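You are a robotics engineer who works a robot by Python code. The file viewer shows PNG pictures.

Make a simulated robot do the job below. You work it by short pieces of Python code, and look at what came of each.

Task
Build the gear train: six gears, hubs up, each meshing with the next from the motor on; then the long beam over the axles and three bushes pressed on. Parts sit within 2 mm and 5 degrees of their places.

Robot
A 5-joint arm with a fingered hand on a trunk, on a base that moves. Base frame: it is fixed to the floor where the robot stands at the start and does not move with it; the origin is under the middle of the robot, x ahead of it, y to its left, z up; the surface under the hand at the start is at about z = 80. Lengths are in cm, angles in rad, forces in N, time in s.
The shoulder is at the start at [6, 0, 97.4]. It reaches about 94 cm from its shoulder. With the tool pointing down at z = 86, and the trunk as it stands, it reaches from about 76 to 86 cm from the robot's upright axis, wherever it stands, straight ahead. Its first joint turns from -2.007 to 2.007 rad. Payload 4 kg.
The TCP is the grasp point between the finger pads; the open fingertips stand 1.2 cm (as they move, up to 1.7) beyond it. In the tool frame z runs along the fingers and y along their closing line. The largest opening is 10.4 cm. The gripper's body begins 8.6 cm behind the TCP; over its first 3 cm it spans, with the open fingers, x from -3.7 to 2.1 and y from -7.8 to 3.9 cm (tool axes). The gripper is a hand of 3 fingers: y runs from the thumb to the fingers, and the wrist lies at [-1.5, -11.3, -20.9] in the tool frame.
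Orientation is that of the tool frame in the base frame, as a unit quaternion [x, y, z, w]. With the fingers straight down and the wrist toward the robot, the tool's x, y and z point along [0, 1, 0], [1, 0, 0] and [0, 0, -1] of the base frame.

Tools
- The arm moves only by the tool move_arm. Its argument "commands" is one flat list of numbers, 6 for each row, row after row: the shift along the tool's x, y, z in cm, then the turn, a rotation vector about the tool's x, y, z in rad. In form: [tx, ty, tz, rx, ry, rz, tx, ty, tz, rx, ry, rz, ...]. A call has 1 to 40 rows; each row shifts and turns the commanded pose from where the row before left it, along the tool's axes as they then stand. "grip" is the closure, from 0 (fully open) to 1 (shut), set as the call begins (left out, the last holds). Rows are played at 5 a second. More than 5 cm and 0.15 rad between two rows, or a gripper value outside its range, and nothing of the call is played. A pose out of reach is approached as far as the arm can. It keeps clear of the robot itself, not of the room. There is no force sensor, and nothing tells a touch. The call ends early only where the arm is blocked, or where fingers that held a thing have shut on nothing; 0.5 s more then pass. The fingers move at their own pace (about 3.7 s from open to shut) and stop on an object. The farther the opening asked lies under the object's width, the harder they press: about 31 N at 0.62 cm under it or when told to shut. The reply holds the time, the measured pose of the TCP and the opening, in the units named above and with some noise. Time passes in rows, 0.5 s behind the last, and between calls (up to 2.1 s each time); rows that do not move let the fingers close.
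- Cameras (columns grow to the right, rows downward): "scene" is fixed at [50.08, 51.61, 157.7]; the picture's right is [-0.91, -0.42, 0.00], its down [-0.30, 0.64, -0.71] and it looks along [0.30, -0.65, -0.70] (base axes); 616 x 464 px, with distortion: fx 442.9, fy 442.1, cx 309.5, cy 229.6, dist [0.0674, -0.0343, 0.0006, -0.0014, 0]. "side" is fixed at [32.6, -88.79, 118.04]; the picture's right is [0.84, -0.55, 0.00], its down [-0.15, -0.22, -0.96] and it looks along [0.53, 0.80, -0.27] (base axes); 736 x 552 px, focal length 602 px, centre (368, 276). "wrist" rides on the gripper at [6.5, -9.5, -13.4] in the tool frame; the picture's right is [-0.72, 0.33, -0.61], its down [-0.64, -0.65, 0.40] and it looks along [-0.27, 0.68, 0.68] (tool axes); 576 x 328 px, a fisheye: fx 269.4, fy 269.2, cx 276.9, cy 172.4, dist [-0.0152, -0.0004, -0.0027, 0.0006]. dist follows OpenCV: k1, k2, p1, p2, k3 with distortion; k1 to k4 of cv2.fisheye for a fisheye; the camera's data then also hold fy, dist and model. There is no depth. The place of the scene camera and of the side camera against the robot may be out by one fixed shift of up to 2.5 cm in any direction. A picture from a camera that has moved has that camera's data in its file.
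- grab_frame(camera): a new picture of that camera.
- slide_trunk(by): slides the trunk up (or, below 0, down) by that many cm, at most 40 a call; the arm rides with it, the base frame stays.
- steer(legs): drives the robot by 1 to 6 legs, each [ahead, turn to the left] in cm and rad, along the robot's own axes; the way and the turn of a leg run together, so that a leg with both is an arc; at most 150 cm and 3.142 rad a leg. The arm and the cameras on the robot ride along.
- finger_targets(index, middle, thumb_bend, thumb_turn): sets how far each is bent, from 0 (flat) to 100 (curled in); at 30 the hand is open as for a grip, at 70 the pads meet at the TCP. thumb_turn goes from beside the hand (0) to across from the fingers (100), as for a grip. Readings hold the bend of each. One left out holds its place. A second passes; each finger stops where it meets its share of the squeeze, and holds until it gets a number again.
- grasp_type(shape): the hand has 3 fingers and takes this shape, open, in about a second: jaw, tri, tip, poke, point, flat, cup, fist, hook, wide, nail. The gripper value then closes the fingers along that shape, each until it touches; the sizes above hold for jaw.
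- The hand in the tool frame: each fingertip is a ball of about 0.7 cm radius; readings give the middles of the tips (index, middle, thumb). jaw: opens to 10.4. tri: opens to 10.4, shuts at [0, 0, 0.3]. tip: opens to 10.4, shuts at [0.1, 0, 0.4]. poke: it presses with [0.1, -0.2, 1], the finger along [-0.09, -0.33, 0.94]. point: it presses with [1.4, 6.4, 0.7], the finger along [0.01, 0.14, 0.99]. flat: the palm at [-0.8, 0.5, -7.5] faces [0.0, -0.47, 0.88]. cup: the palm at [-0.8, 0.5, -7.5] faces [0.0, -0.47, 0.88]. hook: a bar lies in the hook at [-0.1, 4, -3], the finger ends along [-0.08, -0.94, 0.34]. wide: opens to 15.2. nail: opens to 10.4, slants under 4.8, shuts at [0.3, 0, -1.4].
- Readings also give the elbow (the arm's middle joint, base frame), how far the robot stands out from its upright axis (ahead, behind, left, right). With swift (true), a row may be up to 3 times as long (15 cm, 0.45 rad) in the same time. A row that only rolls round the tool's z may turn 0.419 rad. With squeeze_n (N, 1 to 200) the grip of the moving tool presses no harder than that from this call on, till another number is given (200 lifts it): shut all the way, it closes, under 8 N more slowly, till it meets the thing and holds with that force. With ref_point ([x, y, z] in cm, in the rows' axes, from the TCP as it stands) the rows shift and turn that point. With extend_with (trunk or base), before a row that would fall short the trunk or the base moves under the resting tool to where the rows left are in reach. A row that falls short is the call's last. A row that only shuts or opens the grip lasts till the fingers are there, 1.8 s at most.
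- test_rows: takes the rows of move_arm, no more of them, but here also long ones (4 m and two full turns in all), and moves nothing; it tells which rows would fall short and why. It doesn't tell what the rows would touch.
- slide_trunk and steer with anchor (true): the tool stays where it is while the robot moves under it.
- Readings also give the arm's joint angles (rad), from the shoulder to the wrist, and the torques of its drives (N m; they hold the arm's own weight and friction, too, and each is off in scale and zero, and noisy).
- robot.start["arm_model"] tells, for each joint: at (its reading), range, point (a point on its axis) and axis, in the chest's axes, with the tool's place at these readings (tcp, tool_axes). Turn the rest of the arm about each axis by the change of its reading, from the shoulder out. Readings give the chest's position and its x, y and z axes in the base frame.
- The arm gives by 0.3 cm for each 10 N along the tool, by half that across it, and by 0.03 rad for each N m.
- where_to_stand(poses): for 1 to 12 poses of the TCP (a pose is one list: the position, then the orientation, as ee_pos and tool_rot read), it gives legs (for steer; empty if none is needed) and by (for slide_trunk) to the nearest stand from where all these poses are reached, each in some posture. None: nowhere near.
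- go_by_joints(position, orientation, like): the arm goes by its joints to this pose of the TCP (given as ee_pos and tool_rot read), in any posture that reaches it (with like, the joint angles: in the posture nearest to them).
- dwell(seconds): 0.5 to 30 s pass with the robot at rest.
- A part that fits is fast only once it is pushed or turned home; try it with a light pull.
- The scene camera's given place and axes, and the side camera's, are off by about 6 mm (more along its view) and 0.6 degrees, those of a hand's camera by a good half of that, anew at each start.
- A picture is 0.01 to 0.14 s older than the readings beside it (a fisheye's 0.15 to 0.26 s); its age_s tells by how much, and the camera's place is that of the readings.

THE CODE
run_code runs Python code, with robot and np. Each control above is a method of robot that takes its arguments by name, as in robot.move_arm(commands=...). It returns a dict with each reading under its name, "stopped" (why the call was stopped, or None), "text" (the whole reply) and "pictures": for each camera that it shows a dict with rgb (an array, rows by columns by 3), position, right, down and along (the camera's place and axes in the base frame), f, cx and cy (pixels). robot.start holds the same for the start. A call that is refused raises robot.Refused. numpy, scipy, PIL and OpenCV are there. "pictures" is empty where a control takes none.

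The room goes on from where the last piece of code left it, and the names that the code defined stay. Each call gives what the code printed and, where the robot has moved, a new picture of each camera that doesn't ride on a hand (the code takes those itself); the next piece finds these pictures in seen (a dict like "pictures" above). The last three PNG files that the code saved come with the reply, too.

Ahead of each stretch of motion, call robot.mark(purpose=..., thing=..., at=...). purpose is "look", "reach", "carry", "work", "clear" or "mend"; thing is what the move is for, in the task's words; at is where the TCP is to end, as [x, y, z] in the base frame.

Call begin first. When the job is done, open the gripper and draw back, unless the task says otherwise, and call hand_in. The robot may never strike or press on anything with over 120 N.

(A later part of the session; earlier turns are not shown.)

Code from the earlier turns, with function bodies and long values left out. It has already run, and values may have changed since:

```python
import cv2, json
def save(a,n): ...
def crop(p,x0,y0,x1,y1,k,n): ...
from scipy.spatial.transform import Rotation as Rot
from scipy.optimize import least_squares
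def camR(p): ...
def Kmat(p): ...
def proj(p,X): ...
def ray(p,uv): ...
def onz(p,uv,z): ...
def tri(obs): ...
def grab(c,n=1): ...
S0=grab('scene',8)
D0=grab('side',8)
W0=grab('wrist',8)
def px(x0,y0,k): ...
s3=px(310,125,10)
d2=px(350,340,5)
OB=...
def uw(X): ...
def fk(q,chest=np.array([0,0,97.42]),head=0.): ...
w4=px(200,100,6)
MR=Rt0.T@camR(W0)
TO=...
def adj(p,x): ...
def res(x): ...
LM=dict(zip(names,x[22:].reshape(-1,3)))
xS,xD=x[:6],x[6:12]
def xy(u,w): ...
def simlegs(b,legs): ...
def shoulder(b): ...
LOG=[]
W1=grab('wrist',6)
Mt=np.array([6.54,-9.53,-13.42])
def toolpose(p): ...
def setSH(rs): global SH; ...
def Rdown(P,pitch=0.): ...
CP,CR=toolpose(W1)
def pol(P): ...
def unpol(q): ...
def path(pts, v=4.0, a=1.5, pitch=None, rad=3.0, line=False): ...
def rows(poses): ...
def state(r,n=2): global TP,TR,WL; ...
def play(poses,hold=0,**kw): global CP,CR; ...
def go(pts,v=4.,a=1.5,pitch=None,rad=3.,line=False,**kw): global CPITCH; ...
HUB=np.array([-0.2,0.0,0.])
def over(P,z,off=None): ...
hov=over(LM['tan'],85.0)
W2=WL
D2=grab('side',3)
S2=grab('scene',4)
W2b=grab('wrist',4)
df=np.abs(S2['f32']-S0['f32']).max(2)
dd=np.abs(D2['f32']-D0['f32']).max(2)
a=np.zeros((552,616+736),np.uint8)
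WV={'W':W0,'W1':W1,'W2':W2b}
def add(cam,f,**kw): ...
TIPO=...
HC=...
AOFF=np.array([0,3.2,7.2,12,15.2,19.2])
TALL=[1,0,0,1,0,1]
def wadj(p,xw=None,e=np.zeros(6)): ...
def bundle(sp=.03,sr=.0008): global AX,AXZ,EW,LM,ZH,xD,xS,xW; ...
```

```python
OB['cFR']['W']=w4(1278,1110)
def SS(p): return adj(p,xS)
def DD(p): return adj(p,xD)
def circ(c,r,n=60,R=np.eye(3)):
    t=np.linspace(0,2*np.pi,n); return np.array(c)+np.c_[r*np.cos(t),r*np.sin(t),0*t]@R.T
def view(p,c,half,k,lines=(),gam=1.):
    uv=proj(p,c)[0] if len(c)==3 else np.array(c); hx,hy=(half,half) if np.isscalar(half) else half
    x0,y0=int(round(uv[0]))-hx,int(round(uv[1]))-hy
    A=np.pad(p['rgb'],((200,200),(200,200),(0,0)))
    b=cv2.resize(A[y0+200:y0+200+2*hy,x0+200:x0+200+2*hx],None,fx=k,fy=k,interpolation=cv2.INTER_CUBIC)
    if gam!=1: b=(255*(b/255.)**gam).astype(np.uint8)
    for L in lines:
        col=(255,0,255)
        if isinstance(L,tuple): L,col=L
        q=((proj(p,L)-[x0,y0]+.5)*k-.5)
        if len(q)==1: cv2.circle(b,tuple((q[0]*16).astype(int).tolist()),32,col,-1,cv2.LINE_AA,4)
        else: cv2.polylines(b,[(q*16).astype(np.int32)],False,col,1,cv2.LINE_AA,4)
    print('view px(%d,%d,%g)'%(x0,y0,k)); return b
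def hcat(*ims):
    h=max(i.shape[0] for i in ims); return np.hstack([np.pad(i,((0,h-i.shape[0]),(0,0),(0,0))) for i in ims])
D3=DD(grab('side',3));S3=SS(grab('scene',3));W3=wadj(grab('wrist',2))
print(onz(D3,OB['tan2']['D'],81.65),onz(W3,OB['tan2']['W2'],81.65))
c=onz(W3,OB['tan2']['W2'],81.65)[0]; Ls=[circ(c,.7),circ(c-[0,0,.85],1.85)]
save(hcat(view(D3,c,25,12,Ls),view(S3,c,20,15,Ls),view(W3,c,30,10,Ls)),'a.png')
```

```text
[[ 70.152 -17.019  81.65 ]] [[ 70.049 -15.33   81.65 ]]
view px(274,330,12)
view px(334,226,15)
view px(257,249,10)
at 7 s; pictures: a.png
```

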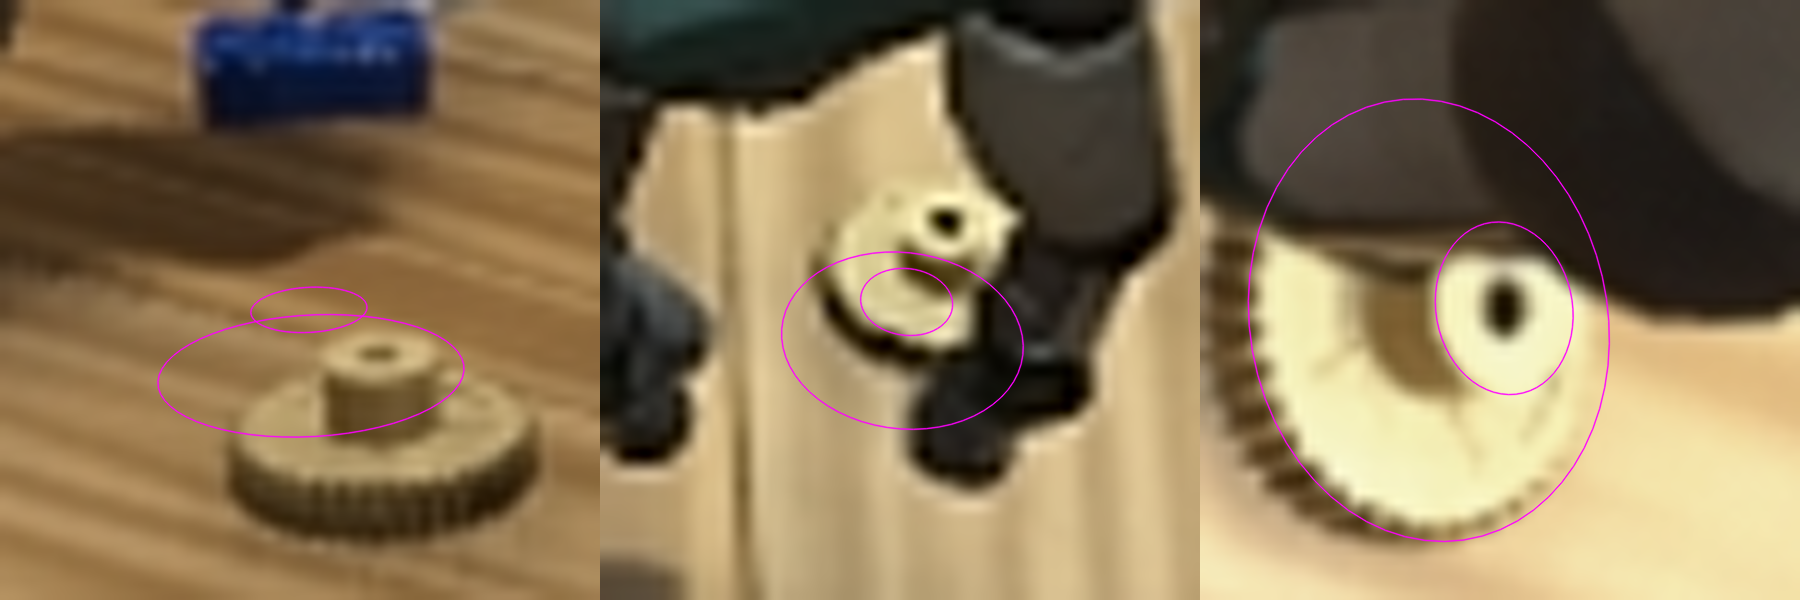

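```python
r=robot.dwell(seconds=0.6); state(r,4); W3r=WL
D3=DD(grab('side',3));S3=SS(grab('scene',3));W3=wadj(W3r)
c=np.array([70.15,-17.02,81.65]); Ls=[circ(c,.7),circ(c-[0,0,.85],1.85)]
save(hcat(view(D3,c,25,12,Ls),view(S3,c,20,15,Ls),view(W3,c,30,10,Ls)),'a.png')
crop(W3r,10,20,310,210,6,'b.png')
crop(W3r,220,165,470,328,7,'c.png')
```

```text
t 7.9 stop None cmd [ 69.979 -10.196  85.   ] tcp [ 69.927 -10.151  84.779] ee [69.96, -10.33, 84.82] err(tool) [ 0.056 -0.04   0.221] rot [0.0017, -0.0008, 0.0008]
  gap 2.91 bend [59.0, 59.0, 59.0, 100.0] tips [[0.56, 2.15, 0.45], [-1.22, 2.25, 0.41], [-0.03, -2.33, 0.29]] q [-0.916, 0.061, 0.0, 2.398, 0.0, 0.037, -0.002] tq [-0.1, -8.94, -0.23, -5.71, 0.04, -0.69, 0.01] chest [24.49, -17.88, 97.24]
view px(280,334,12)
view px(336,221,15)
view px(270,262,10)
at 8 s; pictures: scene, side, a.png, b.png, c.png
```

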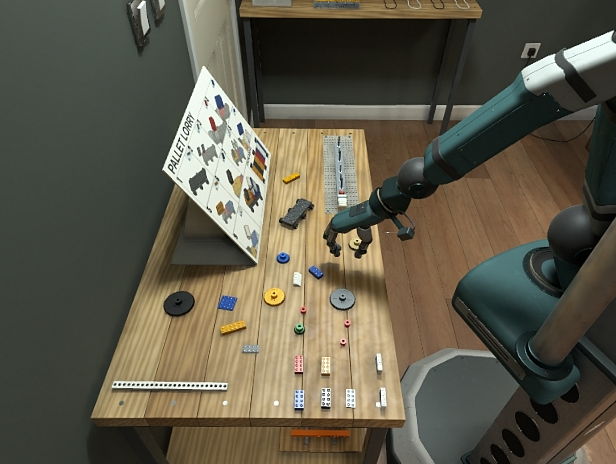

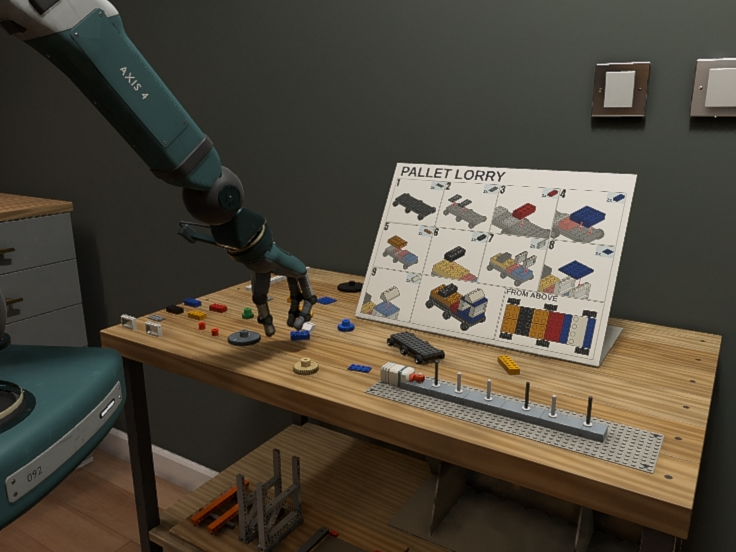

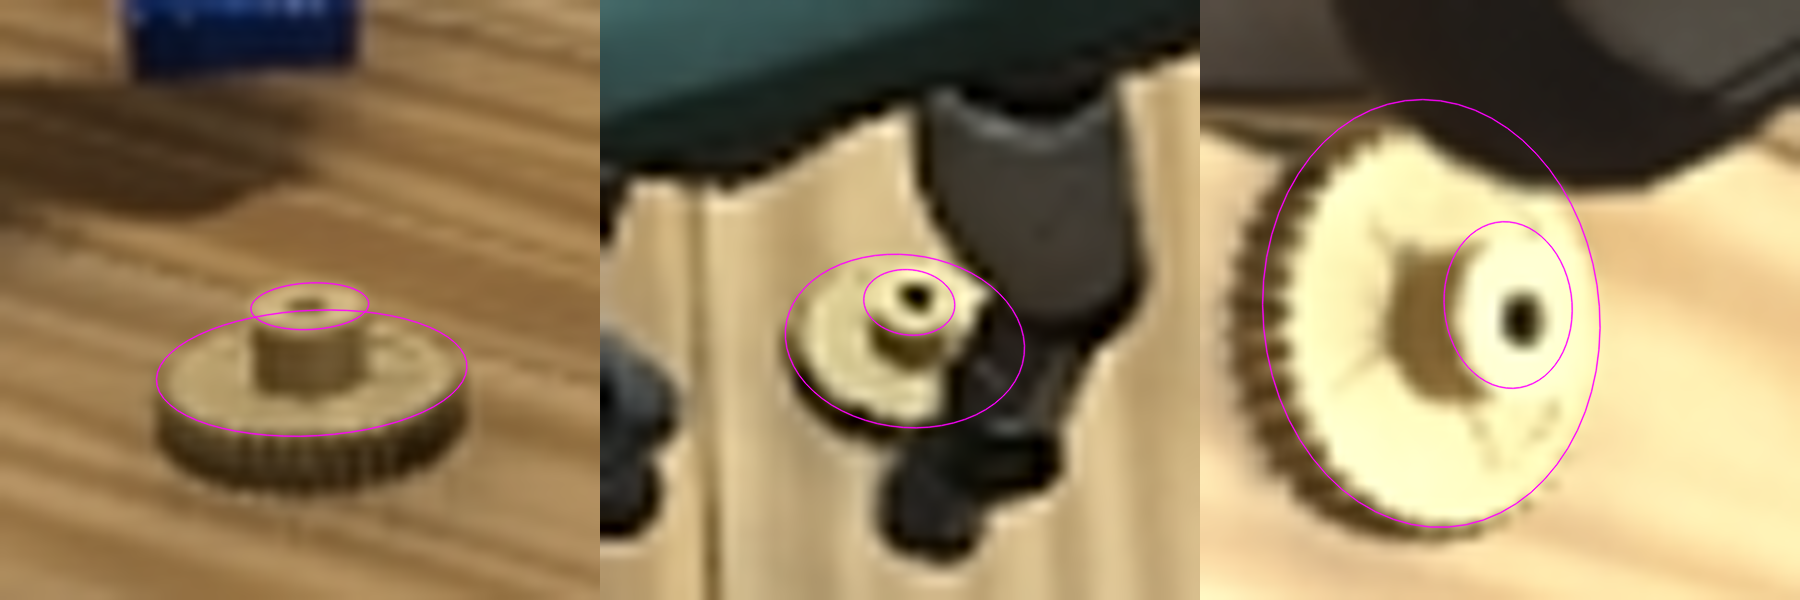

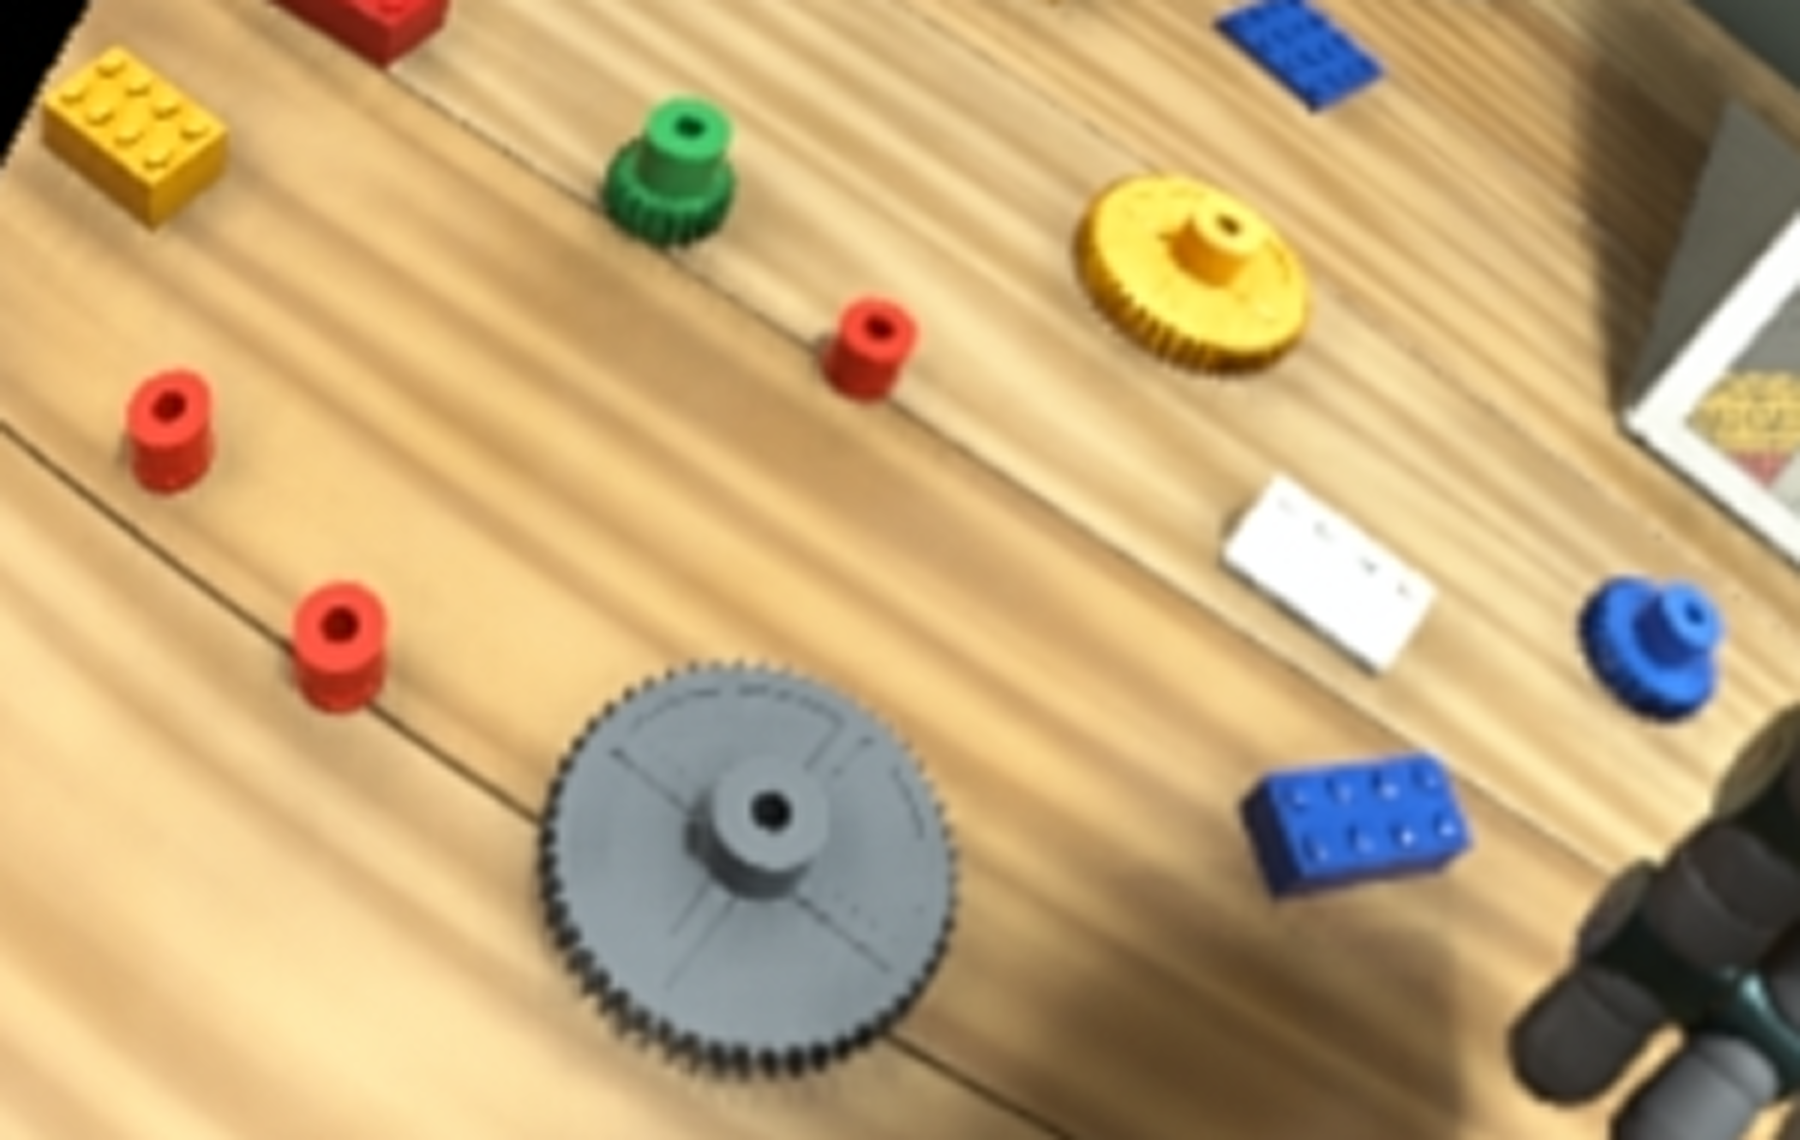

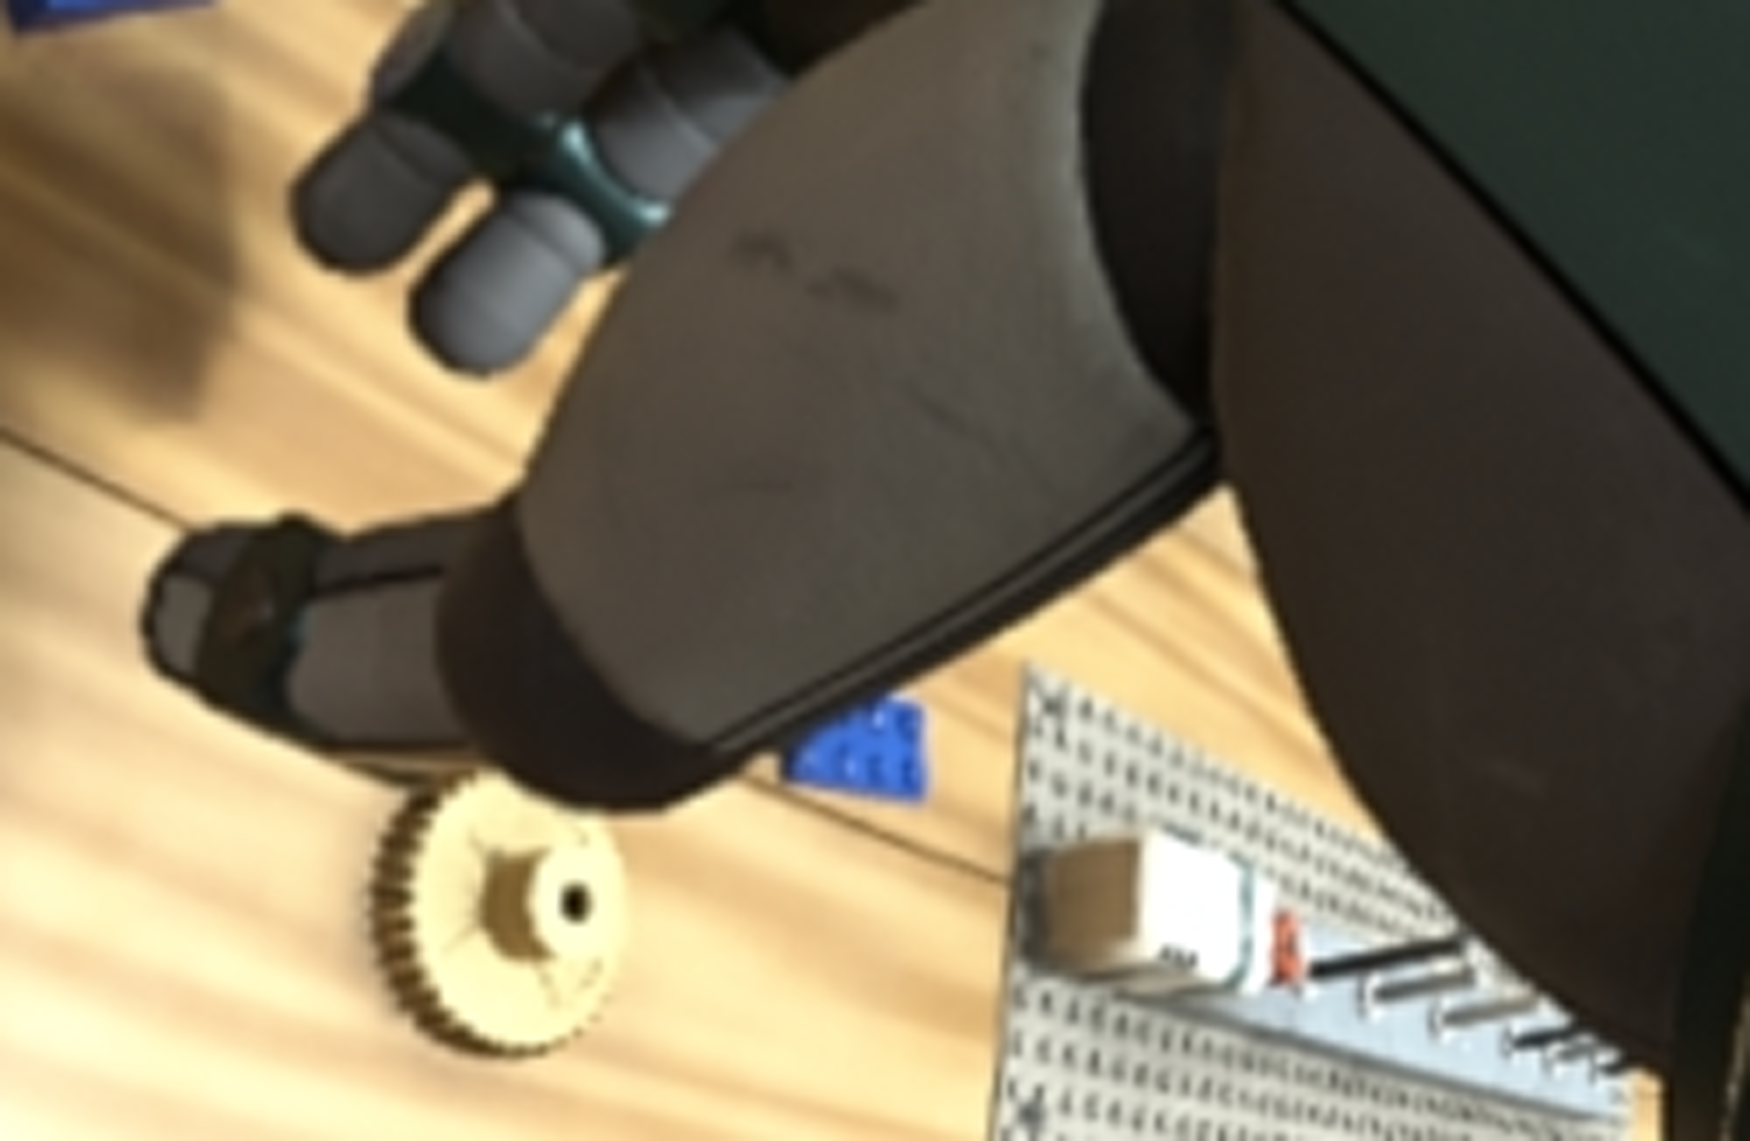

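```python
WV['W2']=W3r
add('W2',px(10,20,6),green=(690,127),b1=(880,328),b2=(341,624),b3=(170,406),yellow=(1228,225),grey=(771,811),blue=(1693,613))
add('W2',px(220,165,7),tan2=(576,902)); add('D',px(280,334,12),tan2=(308,305)); add('S',px(336,221,15),tan2=(315,296))
bundle()
for n in HC: print(n,LM[n])
def cyl(c,r,z0,z1): return [circ([c[0],c[1],z0],r),circ([c[0],c[1],z1],r)]
GR=dict(tan=1.8,blue=1.4,grey=2.6,yellow=2.2,green=1.0,black=3.0)
def gearL(c,r,H=1.6,h=.8): return [circ(c,.25)]+cyl(c,.7,c[2]-H+h,c[2])+cyl(c,r+.08,c[2]-H,c[2]-H+h)
W3=wadj(W3r);D3=DD(grab('side',3))
save(np.vstack([hcat(view(D3,LM['tan2']-[0,0,.8],20,15,gearL(LM['tan2'],1.8)),view(W3,LM['tan2']-[0,0,.8],30,10,gearL(LM['tan2'],1.8)),view(W3,LM['grey']-[0,0,.8],50,6,gearL(LM['grey'],2.6))),
hcat(view(W3,LM['b2']-[0,0,.5],20,15,cyl(LM['b2'],.6,80,81)),view(W3,LM['green']-[0,0,.8],20,15,gearL(LM['green'],1.)),view(D3,AX[0]-[0,0,1.6],20,15,cyl(AX[0],.24,AXZ[3],AX[0][2])))]),'a.png')
```

```text
S rms 0.18 {'bTR': [0.2, -1.0]}
D rms 0.2 {'cFR': [0.1, -1.1]}
W rms 0.18 {}
W1 rms 0.24 {'cFR': [0.5, 0.8]}
W2 rms 0.09 {}
  tip W S [0.  0.1]  tip W D [0.3 0.6]  tip W W [ 0.1 -0.1]  tip W D [-0.4  0.4]  tip W W [-0.7  0. ]  tip W S [ 0.6 -0.4]  tip W D [-1.   0.7]  tip W W [ 1.9 -3. ]  tip W1 D [ 0.5 -0.5]  tip W1 D [ 1.  -0.7]  tip W2 W [-1.8  0.7]  tip W2 D [-0.7  1. ]  tip W2 W [0.  0.3]  tip W2 D [0.6 0.3]  tip W2 W [1.1 1.4]  tip W2 D [-0.2 -0.4]
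cost 41.88128202524536 
 [[0.744, 0.2586, -1.7962, 0.0028, 0.0078, -0.0045], [0.7804, -0.0065, -1.9455, 0.0029, 0.0003, -0.0049], [-0.2585, 0.2223, 0.173, 0.0034, 0.0005, 0.0076]] sd [0.055 0.052 0.06  0.002 0.002 0.002] {'t': np.float64(80.05271593939186), 'g': np.float64(81.71269842031953), 'b': np.float64(81.01424810548518), 'm': np.float64(80.63987302570008)} [ 80.623 -33.574  -1.149  81.501  83.943  84.845] [0.075 0.069 0.07  0.097 0.056 0.067 0.002 0.071 0.07  0.07 ] 
 [[ 0.013 -0.002 -0.    -0.024 -0.007  0.016]
 [ 0.01  -0.002 -0.064  0.056  0.016 -0.052]
 [-0.032  0.004  0.072  0.019 -0.039  0.023]]
blue [83.684 -6.085 81.716]
tan [ 69.953 -10.324  81.713]
tan2 [ 70.12  -17.183  81.72 ]
black [97.339 13.766 81.707]
yellow [80.434  4.218 81.708]
grey [67.316 -1.213 81.71 ]
green [72.259  9.1   81.715]
b1 [73.497  4.772 81.006]
b2 [64.254  3.888 81.019]
b3 [63.473  8.116 81.017]
h0 [79.199 24.954 80.641]
h24 [96.786 32.529 80.639]
n1 [93.842 34.51  80.053]
n2 [85.756 30.914 80.052]
n3 [77.733 27.3   80.052]
n4 [69.711 23.68  80.05 ]
m1 [ 88.486 -60.952  80.054]
m2 [ 96.491 -57.336  80.062]
cFL [48.687 16.896 80.05 ]
cBL [96.733 38.519 80.054]
cFR [ 85.453 -65.117  80.049]
view px(285,344,15)
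view px(266,264,10)
view px(86,110,6)
view px(46,107,15)
view px(102,26,15)
view px(416,352,15)
at 8 s; pictures: a.png
```

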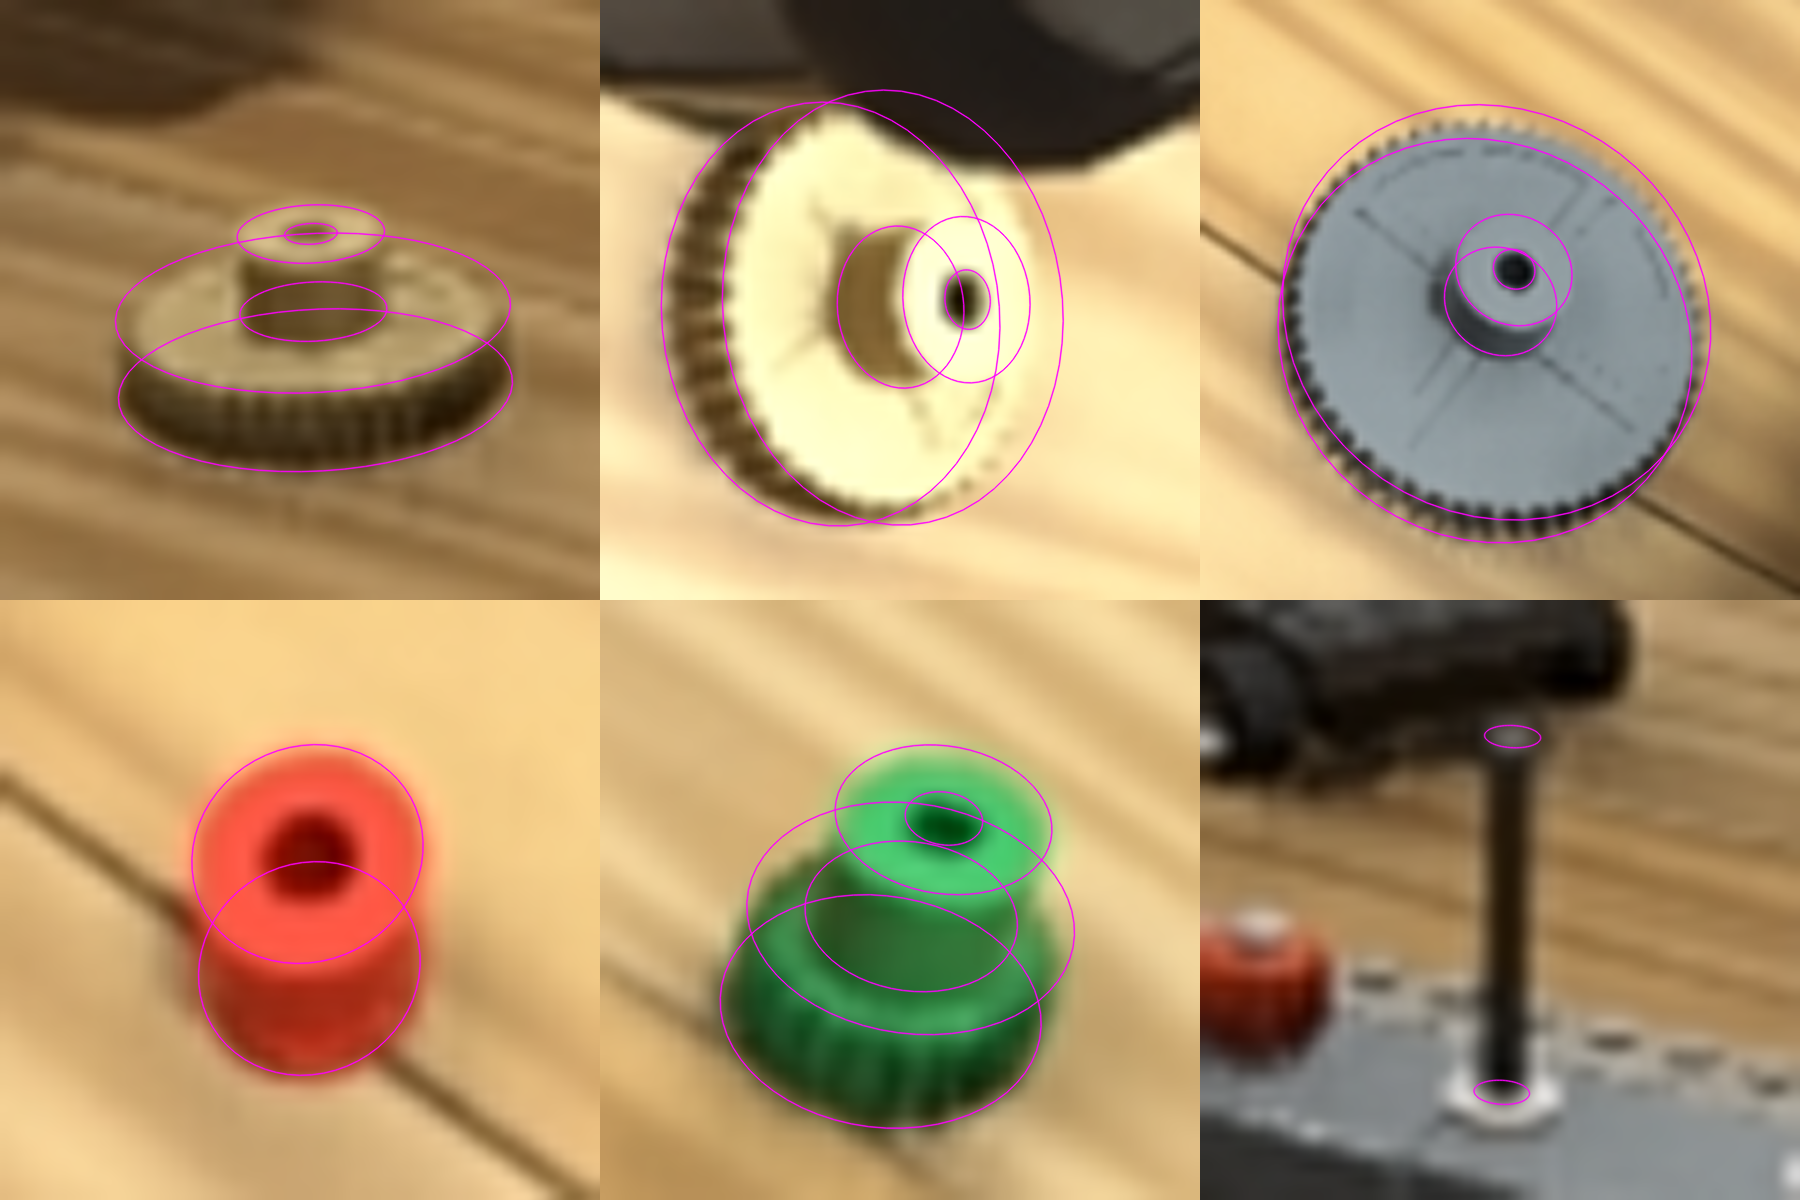

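```python
HUB=np.array([-0.31,0.12,0.])
def sync():
    global CP
    CP=TP.copy()
def balls(cam):
    o=[]
    for t,rr in zip(LOG[-1]['fingertips'],(.7,.7,.78)):
        c=TP+TR@np.array(t); d=c-cam['position']; d/=np.linalg.norm(d); a=np.cross(d,[0,0,1]); a/=np.linalg.norm(a)
        o.append((circ(c,rr,40,np.c_[a,np.cross(d,a),d]),(0,255,255)))
    return o
def look(c,Ls=(),n=3,name='a.png',hw=45,hd=25,hs=15,fb=True):
    global DL,SL
    DL=grab('side',n);SL=grab('scene',n); cs=[wadj(WL),DD(DL),SS(SL)]; im=[];im2=[]
    for cam,h in zip(cs,(hw,hd,hs)):
        k=300//h
        im.append(view(cam,c,h,k,list(Ls)+(balls(cam) if fb else []),gam=.8))
        import io,contextlib
        with contextlib.redirect_stdout(io.StringIO()): im2.append(view(cam,c,h,k,gam=.8))
    save(np.vstack([hcat(*im),hcat(*im2)]),name)
def gearL(c,r,H=1.6,h=.8): return cyl(c,.7,c[2]-H+h,c[2])+cyl(c,r,c[2]-H,c[2]-H+h)
g=LM['tan2'].copy(); g[2]=81.65
robot.mark(purpose='reach',thing='first gear (tan)',at=over(g,82.03).tolist())
sync(); r=go([over(g,84.6),over(g,82.6)],v=2,a=.8,rad=1.5,hold=2)
look(g-[0,0,.3],gearL(g,1.8))
```

```text
t 9.7 stop None cmd [ 69.975 -16.883  82.6  ] tcp [ 70.311 -16.832  82.803] ee [70.12, -16.92, 82.67] err(tool) [ 0.024  0.338 -0.203] rot [0.0028, -0.003, 0.0002]
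  gap 2.91 bend [59.0, 59.0, 59.0, 100.0] tips [[0.56, 2.15, 0.45], [-1.22, 2.25, 0.41], [-0.03, -2.33, 0.29]] q [-0.757, 0.091, 0.0, 2.447, 0.0, -0.042, -0.003] tq [-0.1, -9.02, -0.16, -5.57, 0.06, -0.62, -0.01] chest [24.49, -17.88, 97.24]
view px(213,188,6)
view px(280,336,12)
view px(341,226,20)
at 10 s; pictures: scene, side, a.png
```

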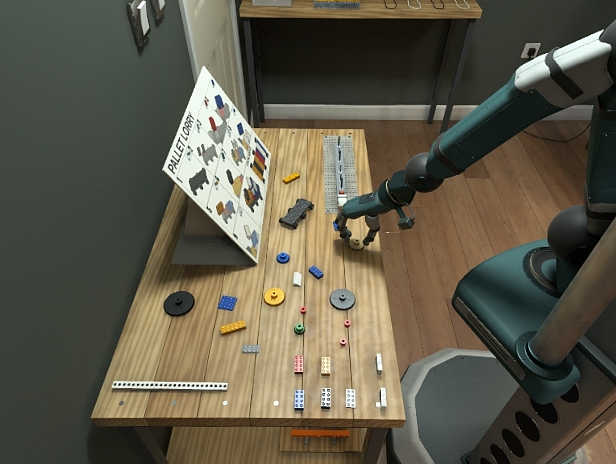

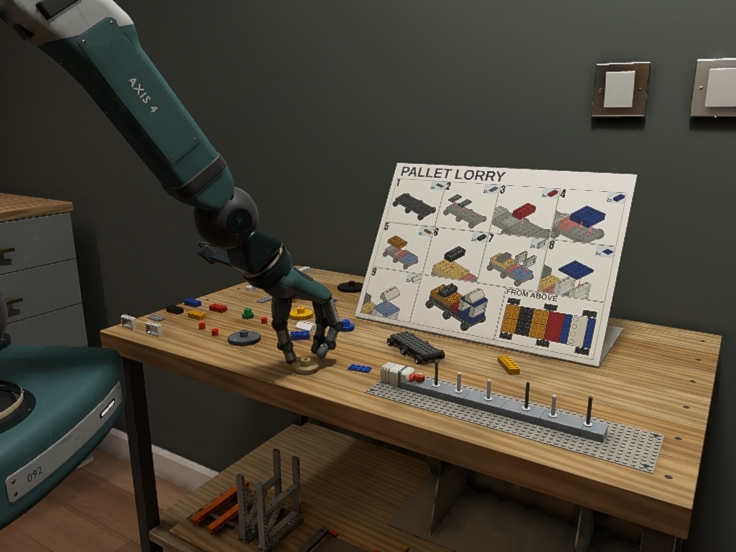

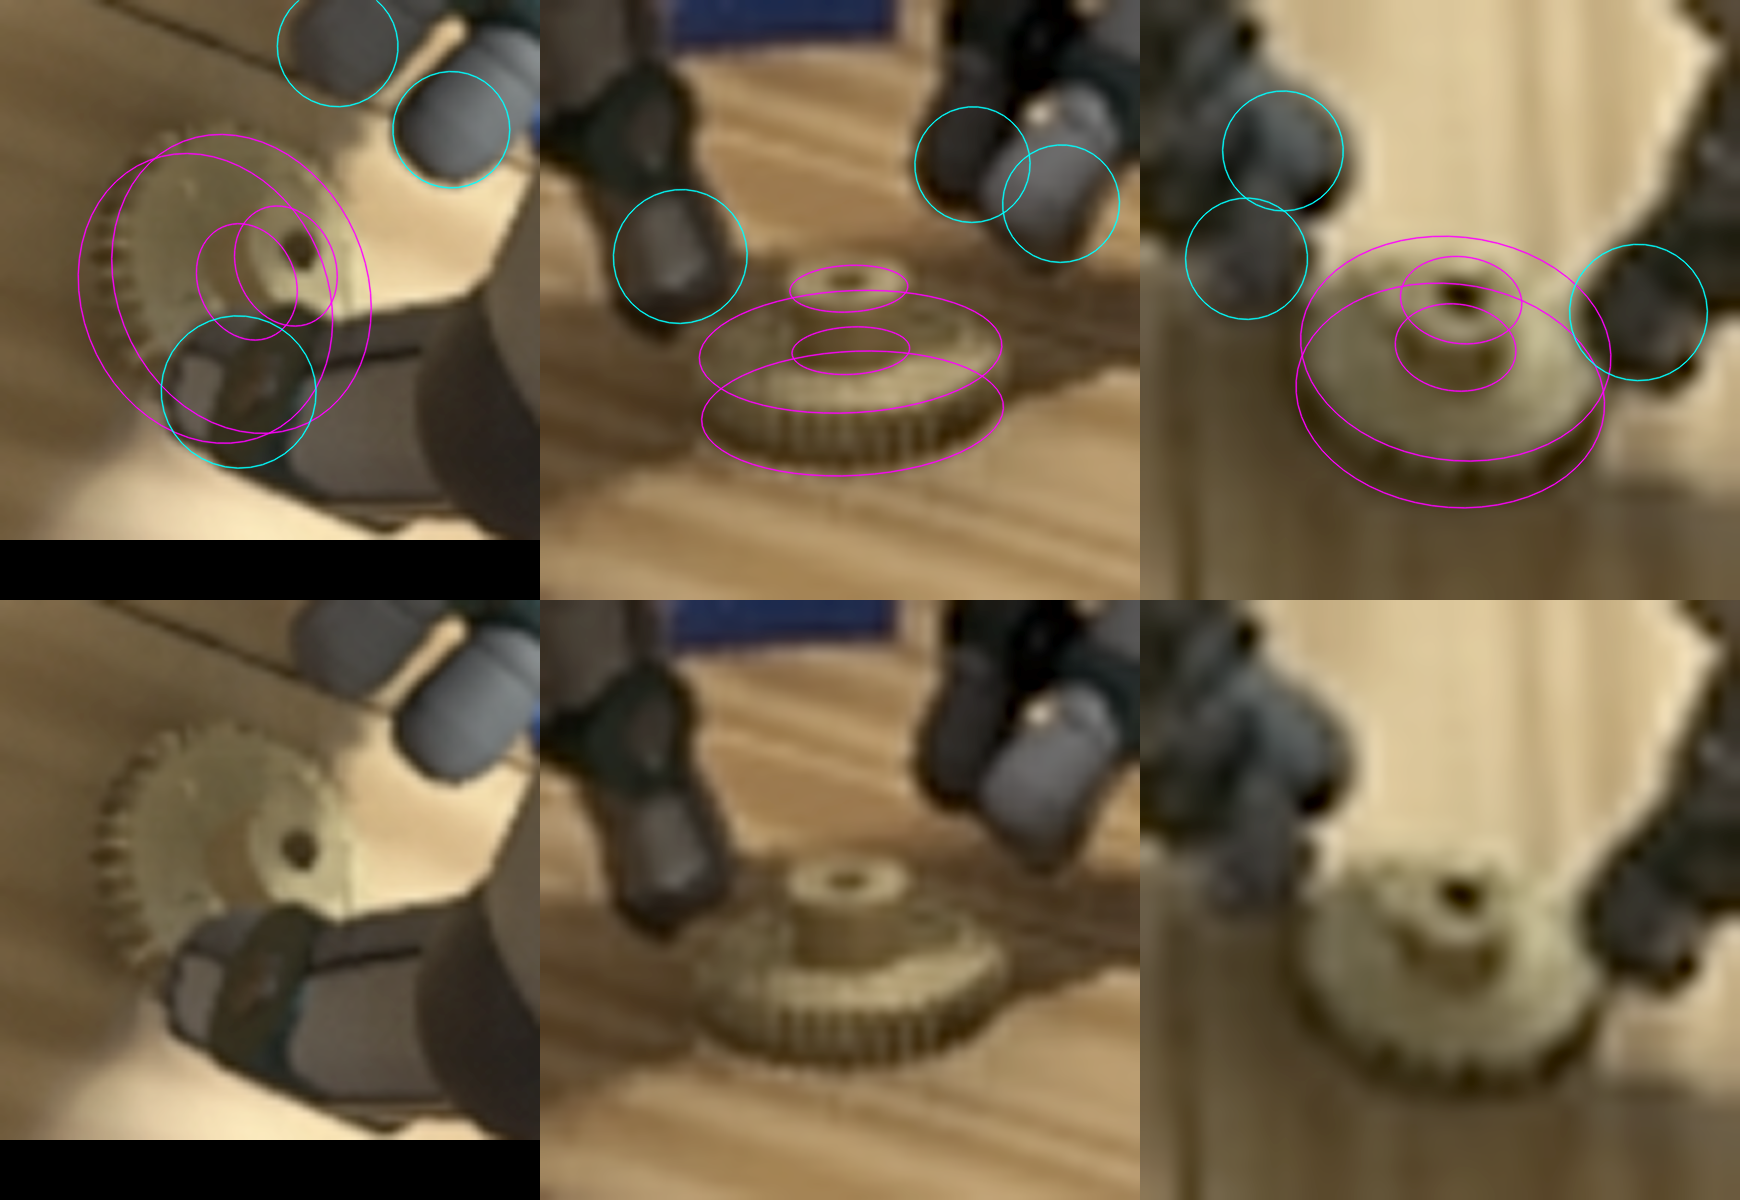

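```python
W4r=WL
def darkc(p,uv,rad):
    g=p['f32'].sum(2); k=8; R=int(rad*2+5); x0,y0=int(round(uv[0]))-R,int(round(uv[1]))-R
    if x0<0 or y0<0 or x0+2*R>=g.shape[1] or y0+2*R>=g.shape[0]: return None
    b=cv2.resize(g[y0:y0+2*R,x0:x0+2*R],None,fx=k,fy=k,interpolation=cv2.INTER_CUBIC)
    d=cv2.GaussianBlur(b,(0,0),rad*k*.5)-cv2.GaussianBlur(b,(0,0),rad*k*.8)
    Y,X=np.mgrid[:b.shape[0],:b.shape[1]]; Uu=x0+(X+.5)/k-.5; Vv=y0+(Y+.5)/k-.5
    d[np.hypot(Uu-uv[0],Vv-uv[1])>max(3,rad*1.3)]=1e9; i=d.argmin(); return np.array([Uu.flat[i],Vv.flat[i]])
def pnp(pr,ns,sr=.003):
    c=wadj(pr); ob={}
    for n in ns:
        q=darkc(pr,proj(c,LM[n])[0],.23*269/np.linalg.norm(LM[n]-c['position']))
        if q is not None: ob[n]=q
    f=lambda e: np.r_[((proj(adj(c,e),[LM[n] for n in ob])-np.array(list(ob.values())))/.25).ravel(),e[:3]/.2,e[3:]/sr]
    s=least_squares(f,np.zeros(6),loss='soft_l1'); print({n:(s.fun[2*i:2*i+2]*.25).round(1).tolist() for i,n in enumerate(ob)}); return s.x,ob
def tool_from_cam(c):
    R=camR(c)@MR.T@Rot.from_rotvec(-xW[3:]).as_matrix(); return c['position']-R@(Mt+xW[:3]),R
W0['r']=robot.start; W1['r']=LOG[0]
for w in (W0,W1,W3r,W4r):
    r=w['r']; ax=r['chest axes'][0]; p,R=fk(r['joint angles'],np.array(r['chest position']),np.arctan2(ax[1],ax[0])); tp,tr=toolpose(w)
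    print('ee',r['ee_pos'],'cam',tp,'fk',p,'rot ee/cam',Rot.from_matrix(tr.T@Rot.from_quat(r['tool_rot']).as_matrix()).as_rotvec(),'fk/cam',Rot.from_matrix(tr.T@R).as_rotvec())
    if w is not W1:
        e,ob=pnp(w,['green','b1','b2','b3','yellow','grey']+(['tan'] if w is W0 else ['blue','tan2'])); print('   pnp',e,tool_from_cam(adj(wadj(w),e))[0])
crop(W4r,0,0,576,328,3,'a.png')
```

```text
ee [55.07, 1.89, 104.16] cam [ 54.986   1.986 104.135] fk [ 54.98    1.899 104.204] rot ee/cam [-0.     0.002 -0.   ] fk/cam [0.    0.    0.001]
{'green': [-0.0, -0.0], 'b1': [-0.3, -0.0], 'b2': [0.0, -0.0], 'b3': [0.0, 0.1], 'yellow': [0.2, 0.1], 'grey': [0.0, -0.3], 'tan': [-0.0, 0.1]}
   pnp [ 0.023  0.011 -0.033 -0.     0.     0.   ] [ 55.006   1.994 104.101]
ee [68.31, -50.91, 104.1] cam [ 68.274 -50.846 104.16 ] fk [ 68.359 -50.983 104.024] rot ee/cam [-0.    -0.003  0.   ] fk/cam [ 0.001 -0.    -0.   ]
ee [69.96, -10.33, 84.82] cam [ 69.927 -10.151  84.779] fk [ 70.043 -10.387  84.816] rot ee/cam [-0.     0.002  0.001] fk/cam [-0.002 -0.     0.001]
{'green': [0.1, -0.0], 'b1': [0.1, 0.1], 'b2': [-0.0, 0.1], 'b3': [0.0, -0.0], 'yellow': [0.1, -0.1], 'grey': [-0.2, -0.0], 'blue': [-0.1, 0.0], 'tan2': [0.1, -0.1]}
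   pnp [-0.032  0.016  0.073 -0.001 -0.     0.001] [ 69.903 -10.136  84.858]
ee [70.12, -16.92, 82.67] cam [ 70.311 -16.832  82.803] fk [ 70.259 -17.088  82.709] rot ee/cam [-0.001  0.002  0.001] fk/cam [-0.003  0.001  0.002]
{'b1': [-0.0, 0.0], 'grey': [-0.1, 0.0], 'blue': [0.5, 0.0], 'tan2': [-0.0, -0.1]}
   pnp [-0.264  0.065 -0.    -0.001 -0.001  0.   ] [ 70.066 -16.78   82.822]
at 10 s; pictures: a.png
```

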